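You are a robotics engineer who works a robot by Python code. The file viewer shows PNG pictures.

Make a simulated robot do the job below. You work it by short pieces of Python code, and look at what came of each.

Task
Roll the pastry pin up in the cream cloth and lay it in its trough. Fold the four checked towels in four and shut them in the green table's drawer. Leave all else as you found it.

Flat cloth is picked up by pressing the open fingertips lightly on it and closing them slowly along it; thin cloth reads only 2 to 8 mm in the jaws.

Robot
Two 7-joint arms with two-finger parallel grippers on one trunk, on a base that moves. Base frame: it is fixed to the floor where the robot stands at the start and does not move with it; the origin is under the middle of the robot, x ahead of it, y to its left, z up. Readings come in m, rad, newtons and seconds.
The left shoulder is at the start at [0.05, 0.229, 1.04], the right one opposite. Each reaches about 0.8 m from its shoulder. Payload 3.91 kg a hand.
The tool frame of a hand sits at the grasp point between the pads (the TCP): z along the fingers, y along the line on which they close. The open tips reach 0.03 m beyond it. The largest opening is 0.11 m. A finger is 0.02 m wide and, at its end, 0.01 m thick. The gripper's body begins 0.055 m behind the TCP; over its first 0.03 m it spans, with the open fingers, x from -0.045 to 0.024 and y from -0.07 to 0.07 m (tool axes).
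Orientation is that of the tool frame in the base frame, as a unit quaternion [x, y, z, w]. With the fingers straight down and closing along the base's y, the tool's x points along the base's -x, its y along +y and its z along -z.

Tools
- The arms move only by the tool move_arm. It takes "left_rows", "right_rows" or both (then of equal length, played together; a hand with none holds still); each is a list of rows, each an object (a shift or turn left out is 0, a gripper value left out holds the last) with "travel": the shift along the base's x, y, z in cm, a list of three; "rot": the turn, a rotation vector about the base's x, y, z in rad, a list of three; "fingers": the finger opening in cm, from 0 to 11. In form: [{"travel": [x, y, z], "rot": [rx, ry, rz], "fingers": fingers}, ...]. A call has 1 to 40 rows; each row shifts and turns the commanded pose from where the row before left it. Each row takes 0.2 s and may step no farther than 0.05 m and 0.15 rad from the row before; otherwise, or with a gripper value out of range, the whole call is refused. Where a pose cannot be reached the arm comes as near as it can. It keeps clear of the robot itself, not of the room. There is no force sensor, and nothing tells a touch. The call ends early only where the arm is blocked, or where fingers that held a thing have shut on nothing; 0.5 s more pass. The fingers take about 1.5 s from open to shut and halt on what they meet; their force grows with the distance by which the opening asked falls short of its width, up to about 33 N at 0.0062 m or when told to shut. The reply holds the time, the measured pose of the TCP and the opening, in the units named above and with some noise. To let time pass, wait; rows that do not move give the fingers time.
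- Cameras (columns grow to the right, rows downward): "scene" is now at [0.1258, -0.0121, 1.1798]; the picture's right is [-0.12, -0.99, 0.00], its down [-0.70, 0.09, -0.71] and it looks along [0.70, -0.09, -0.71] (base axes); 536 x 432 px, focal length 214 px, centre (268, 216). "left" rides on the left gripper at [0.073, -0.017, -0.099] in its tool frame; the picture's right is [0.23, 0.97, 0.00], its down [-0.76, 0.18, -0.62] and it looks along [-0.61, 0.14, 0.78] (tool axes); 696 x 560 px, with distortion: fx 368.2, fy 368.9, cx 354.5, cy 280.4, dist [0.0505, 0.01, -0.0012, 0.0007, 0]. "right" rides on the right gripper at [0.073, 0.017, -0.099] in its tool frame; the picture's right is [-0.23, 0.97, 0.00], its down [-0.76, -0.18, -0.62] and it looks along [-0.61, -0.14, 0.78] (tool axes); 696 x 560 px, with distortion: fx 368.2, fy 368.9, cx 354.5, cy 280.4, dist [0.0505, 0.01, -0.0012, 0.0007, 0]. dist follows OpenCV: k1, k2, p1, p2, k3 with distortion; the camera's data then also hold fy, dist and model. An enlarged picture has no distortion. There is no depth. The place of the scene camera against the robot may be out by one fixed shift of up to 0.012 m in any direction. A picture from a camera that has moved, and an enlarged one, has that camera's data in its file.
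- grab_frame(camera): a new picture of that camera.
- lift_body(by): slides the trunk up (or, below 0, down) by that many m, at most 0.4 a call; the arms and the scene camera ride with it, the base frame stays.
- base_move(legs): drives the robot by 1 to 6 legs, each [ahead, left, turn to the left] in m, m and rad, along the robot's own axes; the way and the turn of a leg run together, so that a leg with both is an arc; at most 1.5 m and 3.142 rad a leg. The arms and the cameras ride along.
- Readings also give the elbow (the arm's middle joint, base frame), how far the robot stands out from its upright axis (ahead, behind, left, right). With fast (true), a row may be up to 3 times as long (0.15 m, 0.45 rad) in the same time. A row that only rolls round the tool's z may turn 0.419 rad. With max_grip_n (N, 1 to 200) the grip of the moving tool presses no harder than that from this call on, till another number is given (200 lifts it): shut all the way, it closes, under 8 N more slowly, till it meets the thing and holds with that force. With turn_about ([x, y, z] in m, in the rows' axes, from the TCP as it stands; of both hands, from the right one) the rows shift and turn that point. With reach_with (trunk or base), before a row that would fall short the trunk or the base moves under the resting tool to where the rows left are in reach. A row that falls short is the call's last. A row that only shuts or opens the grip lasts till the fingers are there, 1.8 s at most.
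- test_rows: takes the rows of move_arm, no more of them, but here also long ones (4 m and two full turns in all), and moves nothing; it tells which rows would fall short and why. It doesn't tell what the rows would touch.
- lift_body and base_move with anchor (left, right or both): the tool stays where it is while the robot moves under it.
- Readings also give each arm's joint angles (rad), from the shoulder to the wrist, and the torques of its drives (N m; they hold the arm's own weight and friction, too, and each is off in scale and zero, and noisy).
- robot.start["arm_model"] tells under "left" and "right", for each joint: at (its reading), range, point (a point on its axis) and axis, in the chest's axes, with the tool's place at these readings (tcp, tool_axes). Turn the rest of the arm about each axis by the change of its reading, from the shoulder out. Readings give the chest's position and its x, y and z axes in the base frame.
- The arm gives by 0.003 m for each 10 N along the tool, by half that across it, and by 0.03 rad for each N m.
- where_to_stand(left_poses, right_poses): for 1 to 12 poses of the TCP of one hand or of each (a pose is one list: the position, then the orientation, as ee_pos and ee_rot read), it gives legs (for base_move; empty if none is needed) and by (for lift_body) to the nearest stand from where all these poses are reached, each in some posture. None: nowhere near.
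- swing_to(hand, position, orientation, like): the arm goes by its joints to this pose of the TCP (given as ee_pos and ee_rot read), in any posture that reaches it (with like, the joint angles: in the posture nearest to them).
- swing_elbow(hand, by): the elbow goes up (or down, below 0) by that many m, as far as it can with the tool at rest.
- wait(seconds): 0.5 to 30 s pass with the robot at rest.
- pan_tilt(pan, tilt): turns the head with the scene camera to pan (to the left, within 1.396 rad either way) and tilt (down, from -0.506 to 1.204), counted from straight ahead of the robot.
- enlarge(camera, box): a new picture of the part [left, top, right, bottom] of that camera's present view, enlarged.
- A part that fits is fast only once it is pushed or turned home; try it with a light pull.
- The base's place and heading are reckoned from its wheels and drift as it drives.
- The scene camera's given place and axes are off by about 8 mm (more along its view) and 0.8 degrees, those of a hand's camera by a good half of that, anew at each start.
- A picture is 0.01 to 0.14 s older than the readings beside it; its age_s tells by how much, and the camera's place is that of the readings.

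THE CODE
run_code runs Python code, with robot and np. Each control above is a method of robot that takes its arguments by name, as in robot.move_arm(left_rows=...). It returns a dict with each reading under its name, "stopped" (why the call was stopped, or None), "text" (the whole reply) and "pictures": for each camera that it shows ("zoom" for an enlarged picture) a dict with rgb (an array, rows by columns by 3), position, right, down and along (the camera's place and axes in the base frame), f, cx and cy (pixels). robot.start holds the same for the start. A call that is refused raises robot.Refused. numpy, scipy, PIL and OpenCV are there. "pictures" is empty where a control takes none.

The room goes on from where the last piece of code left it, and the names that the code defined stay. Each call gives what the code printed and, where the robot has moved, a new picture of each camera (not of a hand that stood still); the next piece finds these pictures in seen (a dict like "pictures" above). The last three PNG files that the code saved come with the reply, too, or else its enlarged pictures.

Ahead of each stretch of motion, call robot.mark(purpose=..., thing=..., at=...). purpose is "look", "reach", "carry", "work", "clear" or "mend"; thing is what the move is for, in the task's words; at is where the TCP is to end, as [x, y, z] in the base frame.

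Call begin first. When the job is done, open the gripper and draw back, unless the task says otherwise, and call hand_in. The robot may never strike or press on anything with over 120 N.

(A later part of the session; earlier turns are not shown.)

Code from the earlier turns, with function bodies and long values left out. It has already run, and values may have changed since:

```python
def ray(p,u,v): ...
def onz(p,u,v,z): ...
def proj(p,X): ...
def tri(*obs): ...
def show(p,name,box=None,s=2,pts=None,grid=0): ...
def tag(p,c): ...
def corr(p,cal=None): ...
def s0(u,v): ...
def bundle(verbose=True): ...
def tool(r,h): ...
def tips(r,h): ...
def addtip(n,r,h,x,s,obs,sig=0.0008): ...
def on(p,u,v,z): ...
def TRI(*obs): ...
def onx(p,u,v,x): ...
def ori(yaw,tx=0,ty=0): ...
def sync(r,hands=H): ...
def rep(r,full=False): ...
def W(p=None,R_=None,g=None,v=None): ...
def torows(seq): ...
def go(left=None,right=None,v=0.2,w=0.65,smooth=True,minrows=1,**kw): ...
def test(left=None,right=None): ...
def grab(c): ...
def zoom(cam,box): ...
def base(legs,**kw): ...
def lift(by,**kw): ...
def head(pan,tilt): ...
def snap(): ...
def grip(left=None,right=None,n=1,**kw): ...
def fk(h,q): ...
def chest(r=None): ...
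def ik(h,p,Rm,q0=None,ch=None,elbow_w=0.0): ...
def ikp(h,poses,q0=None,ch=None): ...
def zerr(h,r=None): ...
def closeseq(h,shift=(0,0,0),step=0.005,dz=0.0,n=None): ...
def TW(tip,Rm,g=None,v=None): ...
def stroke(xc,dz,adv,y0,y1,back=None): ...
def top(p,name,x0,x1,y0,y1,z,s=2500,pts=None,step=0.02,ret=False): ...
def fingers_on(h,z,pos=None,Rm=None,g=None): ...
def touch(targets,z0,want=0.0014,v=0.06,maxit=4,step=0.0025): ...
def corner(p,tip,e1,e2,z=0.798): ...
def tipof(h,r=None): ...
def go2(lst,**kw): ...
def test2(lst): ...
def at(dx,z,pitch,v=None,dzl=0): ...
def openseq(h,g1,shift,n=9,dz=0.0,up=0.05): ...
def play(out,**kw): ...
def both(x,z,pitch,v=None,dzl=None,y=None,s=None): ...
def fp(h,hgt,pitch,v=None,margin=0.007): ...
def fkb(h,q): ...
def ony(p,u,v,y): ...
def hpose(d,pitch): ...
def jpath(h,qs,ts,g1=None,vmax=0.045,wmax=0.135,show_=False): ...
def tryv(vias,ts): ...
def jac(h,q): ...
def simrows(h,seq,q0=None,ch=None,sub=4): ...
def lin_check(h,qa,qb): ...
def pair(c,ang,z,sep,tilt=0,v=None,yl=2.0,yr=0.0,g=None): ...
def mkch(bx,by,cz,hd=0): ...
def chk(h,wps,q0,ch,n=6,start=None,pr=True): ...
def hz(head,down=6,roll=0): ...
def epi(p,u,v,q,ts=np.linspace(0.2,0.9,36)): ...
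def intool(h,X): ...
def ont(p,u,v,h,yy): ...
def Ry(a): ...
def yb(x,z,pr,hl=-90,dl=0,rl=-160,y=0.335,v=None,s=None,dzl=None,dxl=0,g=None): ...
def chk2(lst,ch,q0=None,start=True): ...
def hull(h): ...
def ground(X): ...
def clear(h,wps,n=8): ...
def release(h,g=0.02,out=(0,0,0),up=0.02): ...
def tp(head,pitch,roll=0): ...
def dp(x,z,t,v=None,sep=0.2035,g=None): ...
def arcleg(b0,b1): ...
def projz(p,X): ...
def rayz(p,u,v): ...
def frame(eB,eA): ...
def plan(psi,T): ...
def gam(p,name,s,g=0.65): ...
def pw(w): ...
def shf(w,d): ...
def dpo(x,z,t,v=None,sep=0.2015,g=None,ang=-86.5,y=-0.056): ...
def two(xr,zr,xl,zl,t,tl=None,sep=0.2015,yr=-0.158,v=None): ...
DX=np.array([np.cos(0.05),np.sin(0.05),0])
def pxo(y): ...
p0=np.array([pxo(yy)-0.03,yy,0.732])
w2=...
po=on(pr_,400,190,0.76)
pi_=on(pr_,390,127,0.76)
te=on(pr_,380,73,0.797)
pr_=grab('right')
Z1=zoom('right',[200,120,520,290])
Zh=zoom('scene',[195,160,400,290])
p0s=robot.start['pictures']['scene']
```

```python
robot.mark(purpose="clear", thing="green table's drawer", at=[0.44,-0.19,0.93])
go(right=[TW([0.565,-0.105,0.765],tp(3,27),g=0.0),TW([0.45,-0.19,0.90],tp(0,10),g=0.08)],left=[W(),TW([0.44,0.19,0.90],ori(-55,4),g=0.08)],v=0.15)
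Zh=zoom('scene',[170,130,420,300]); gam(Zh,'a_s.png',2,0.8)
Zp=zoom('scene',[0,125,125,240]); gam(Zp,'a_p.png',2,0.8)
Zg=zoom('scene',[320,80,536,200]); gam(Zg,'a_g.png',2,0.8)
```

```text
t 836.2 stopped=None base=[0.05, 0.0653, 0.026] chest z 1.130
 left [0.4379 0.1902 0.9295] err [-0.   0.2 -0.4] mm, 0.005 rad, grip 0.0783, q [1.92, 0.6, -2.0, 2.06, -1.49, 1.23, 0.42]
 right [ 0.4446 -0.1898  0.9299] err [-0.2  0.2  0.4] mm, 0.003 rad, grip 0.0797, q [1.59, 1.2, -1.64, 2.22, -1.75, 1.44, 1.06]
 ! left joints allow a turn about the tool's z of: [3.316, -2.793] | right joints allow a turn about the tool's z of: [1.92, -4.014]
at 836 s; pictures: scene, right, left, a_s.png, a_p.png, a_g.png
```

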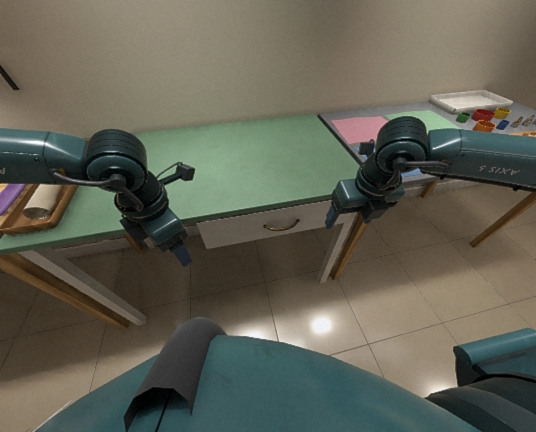

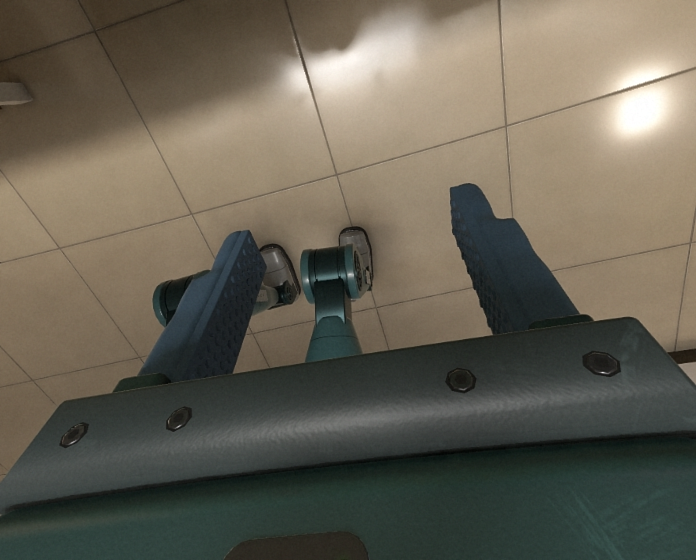

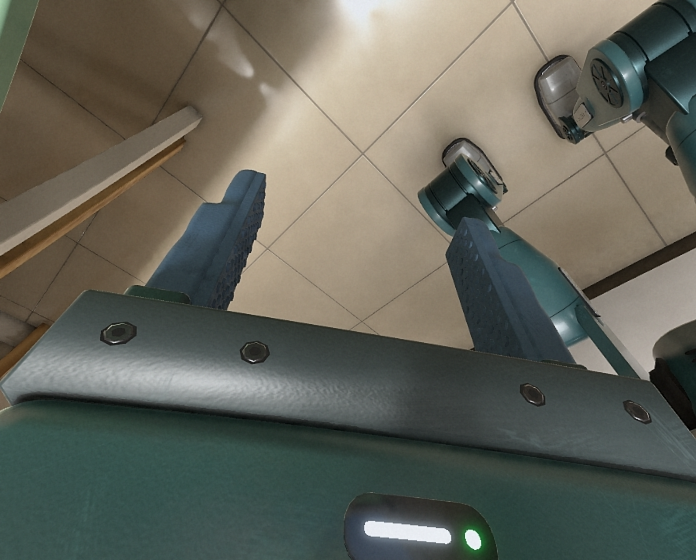

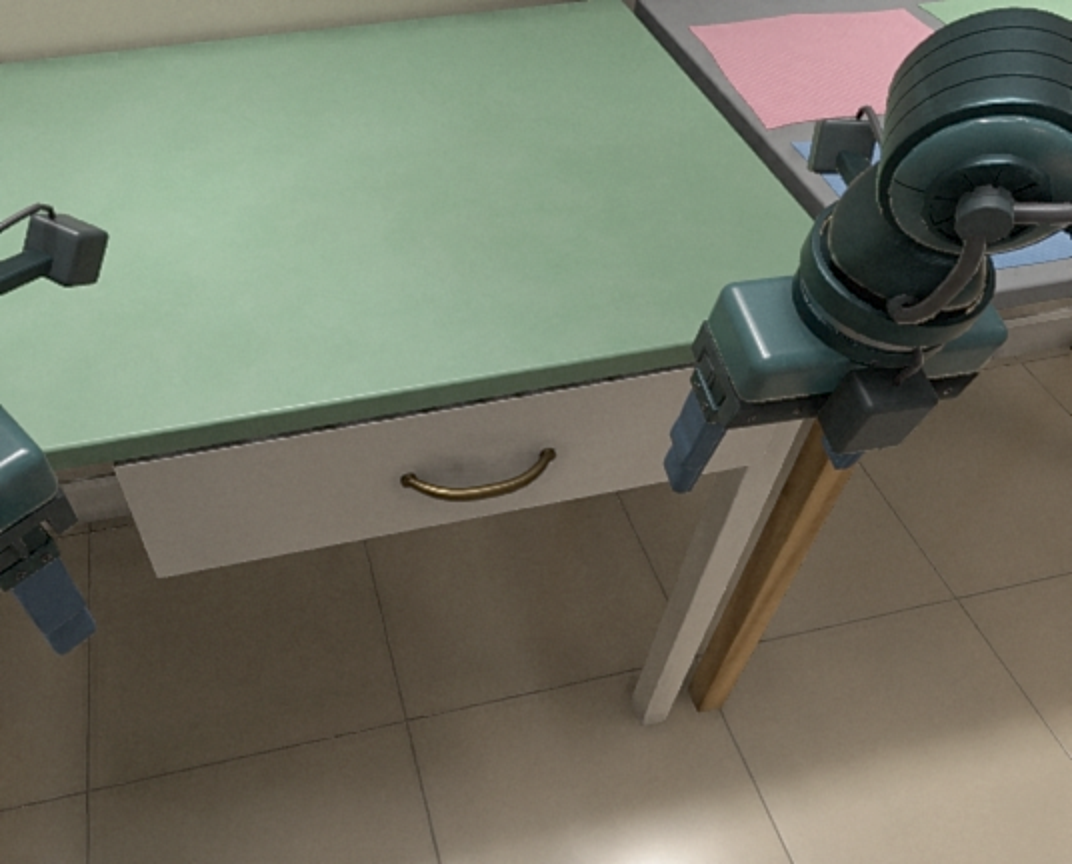

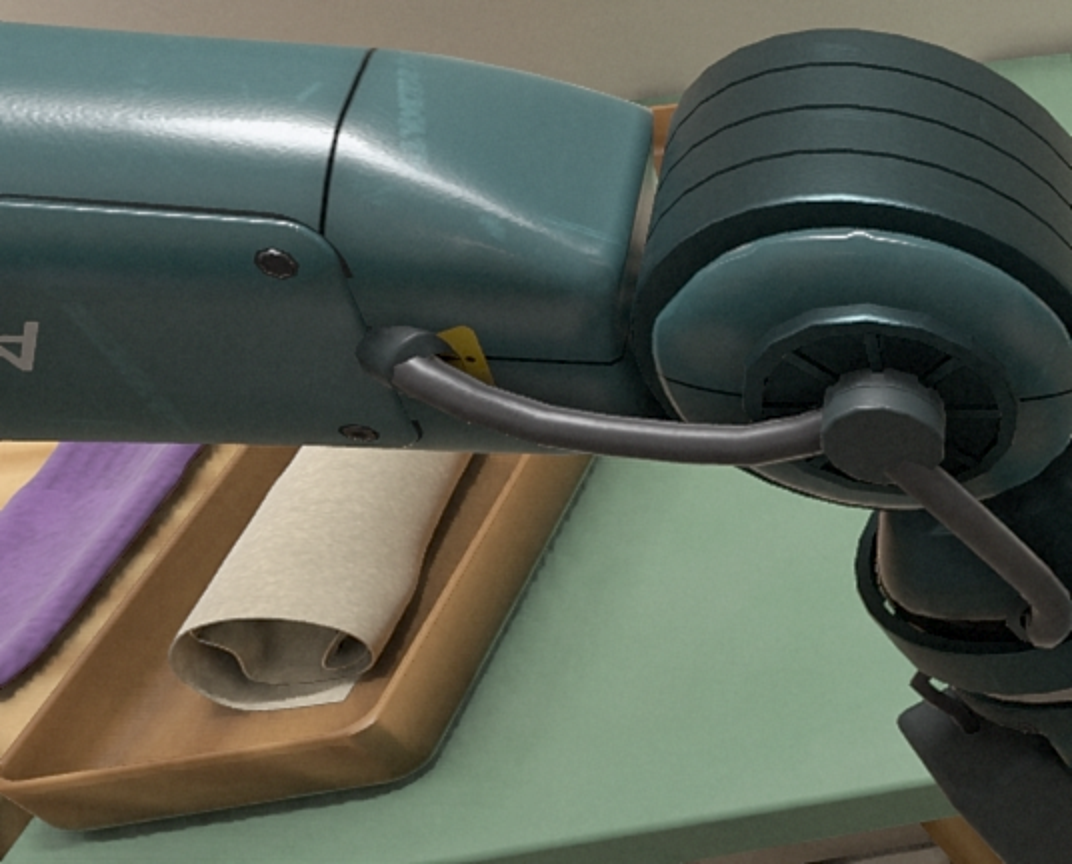

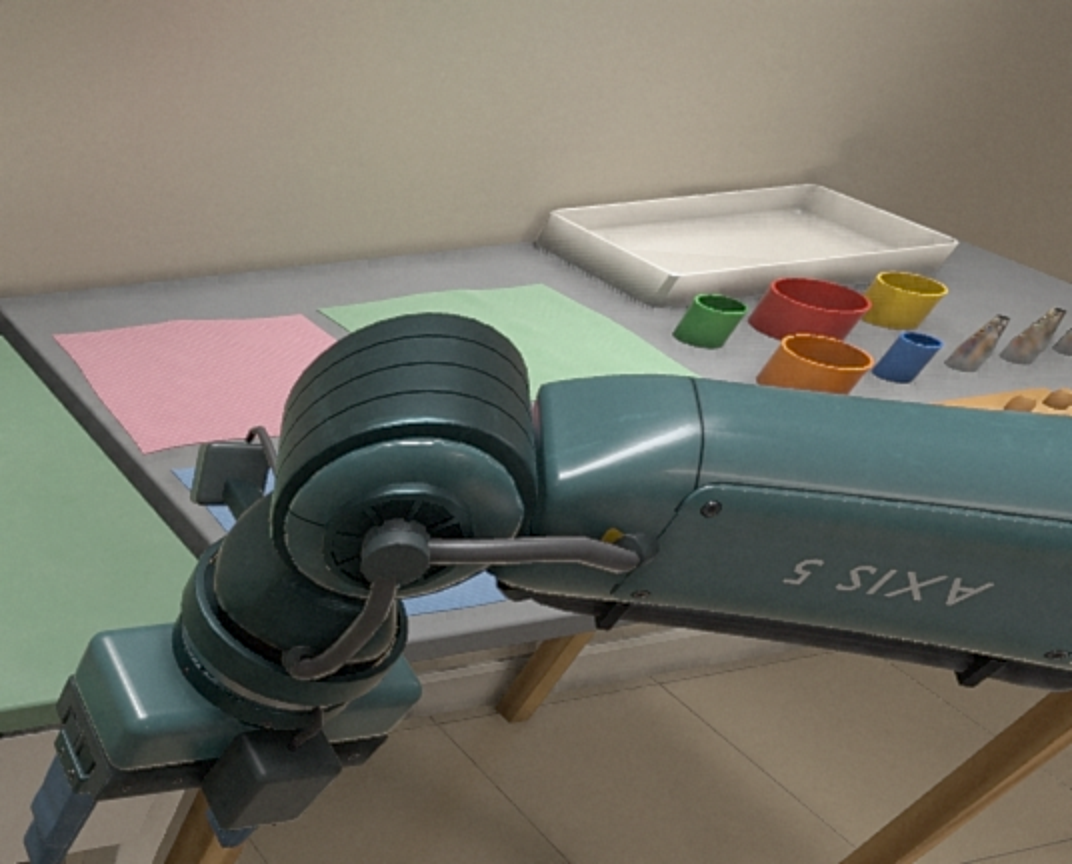

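Request:
hand_in()

```text
Handed in.
```

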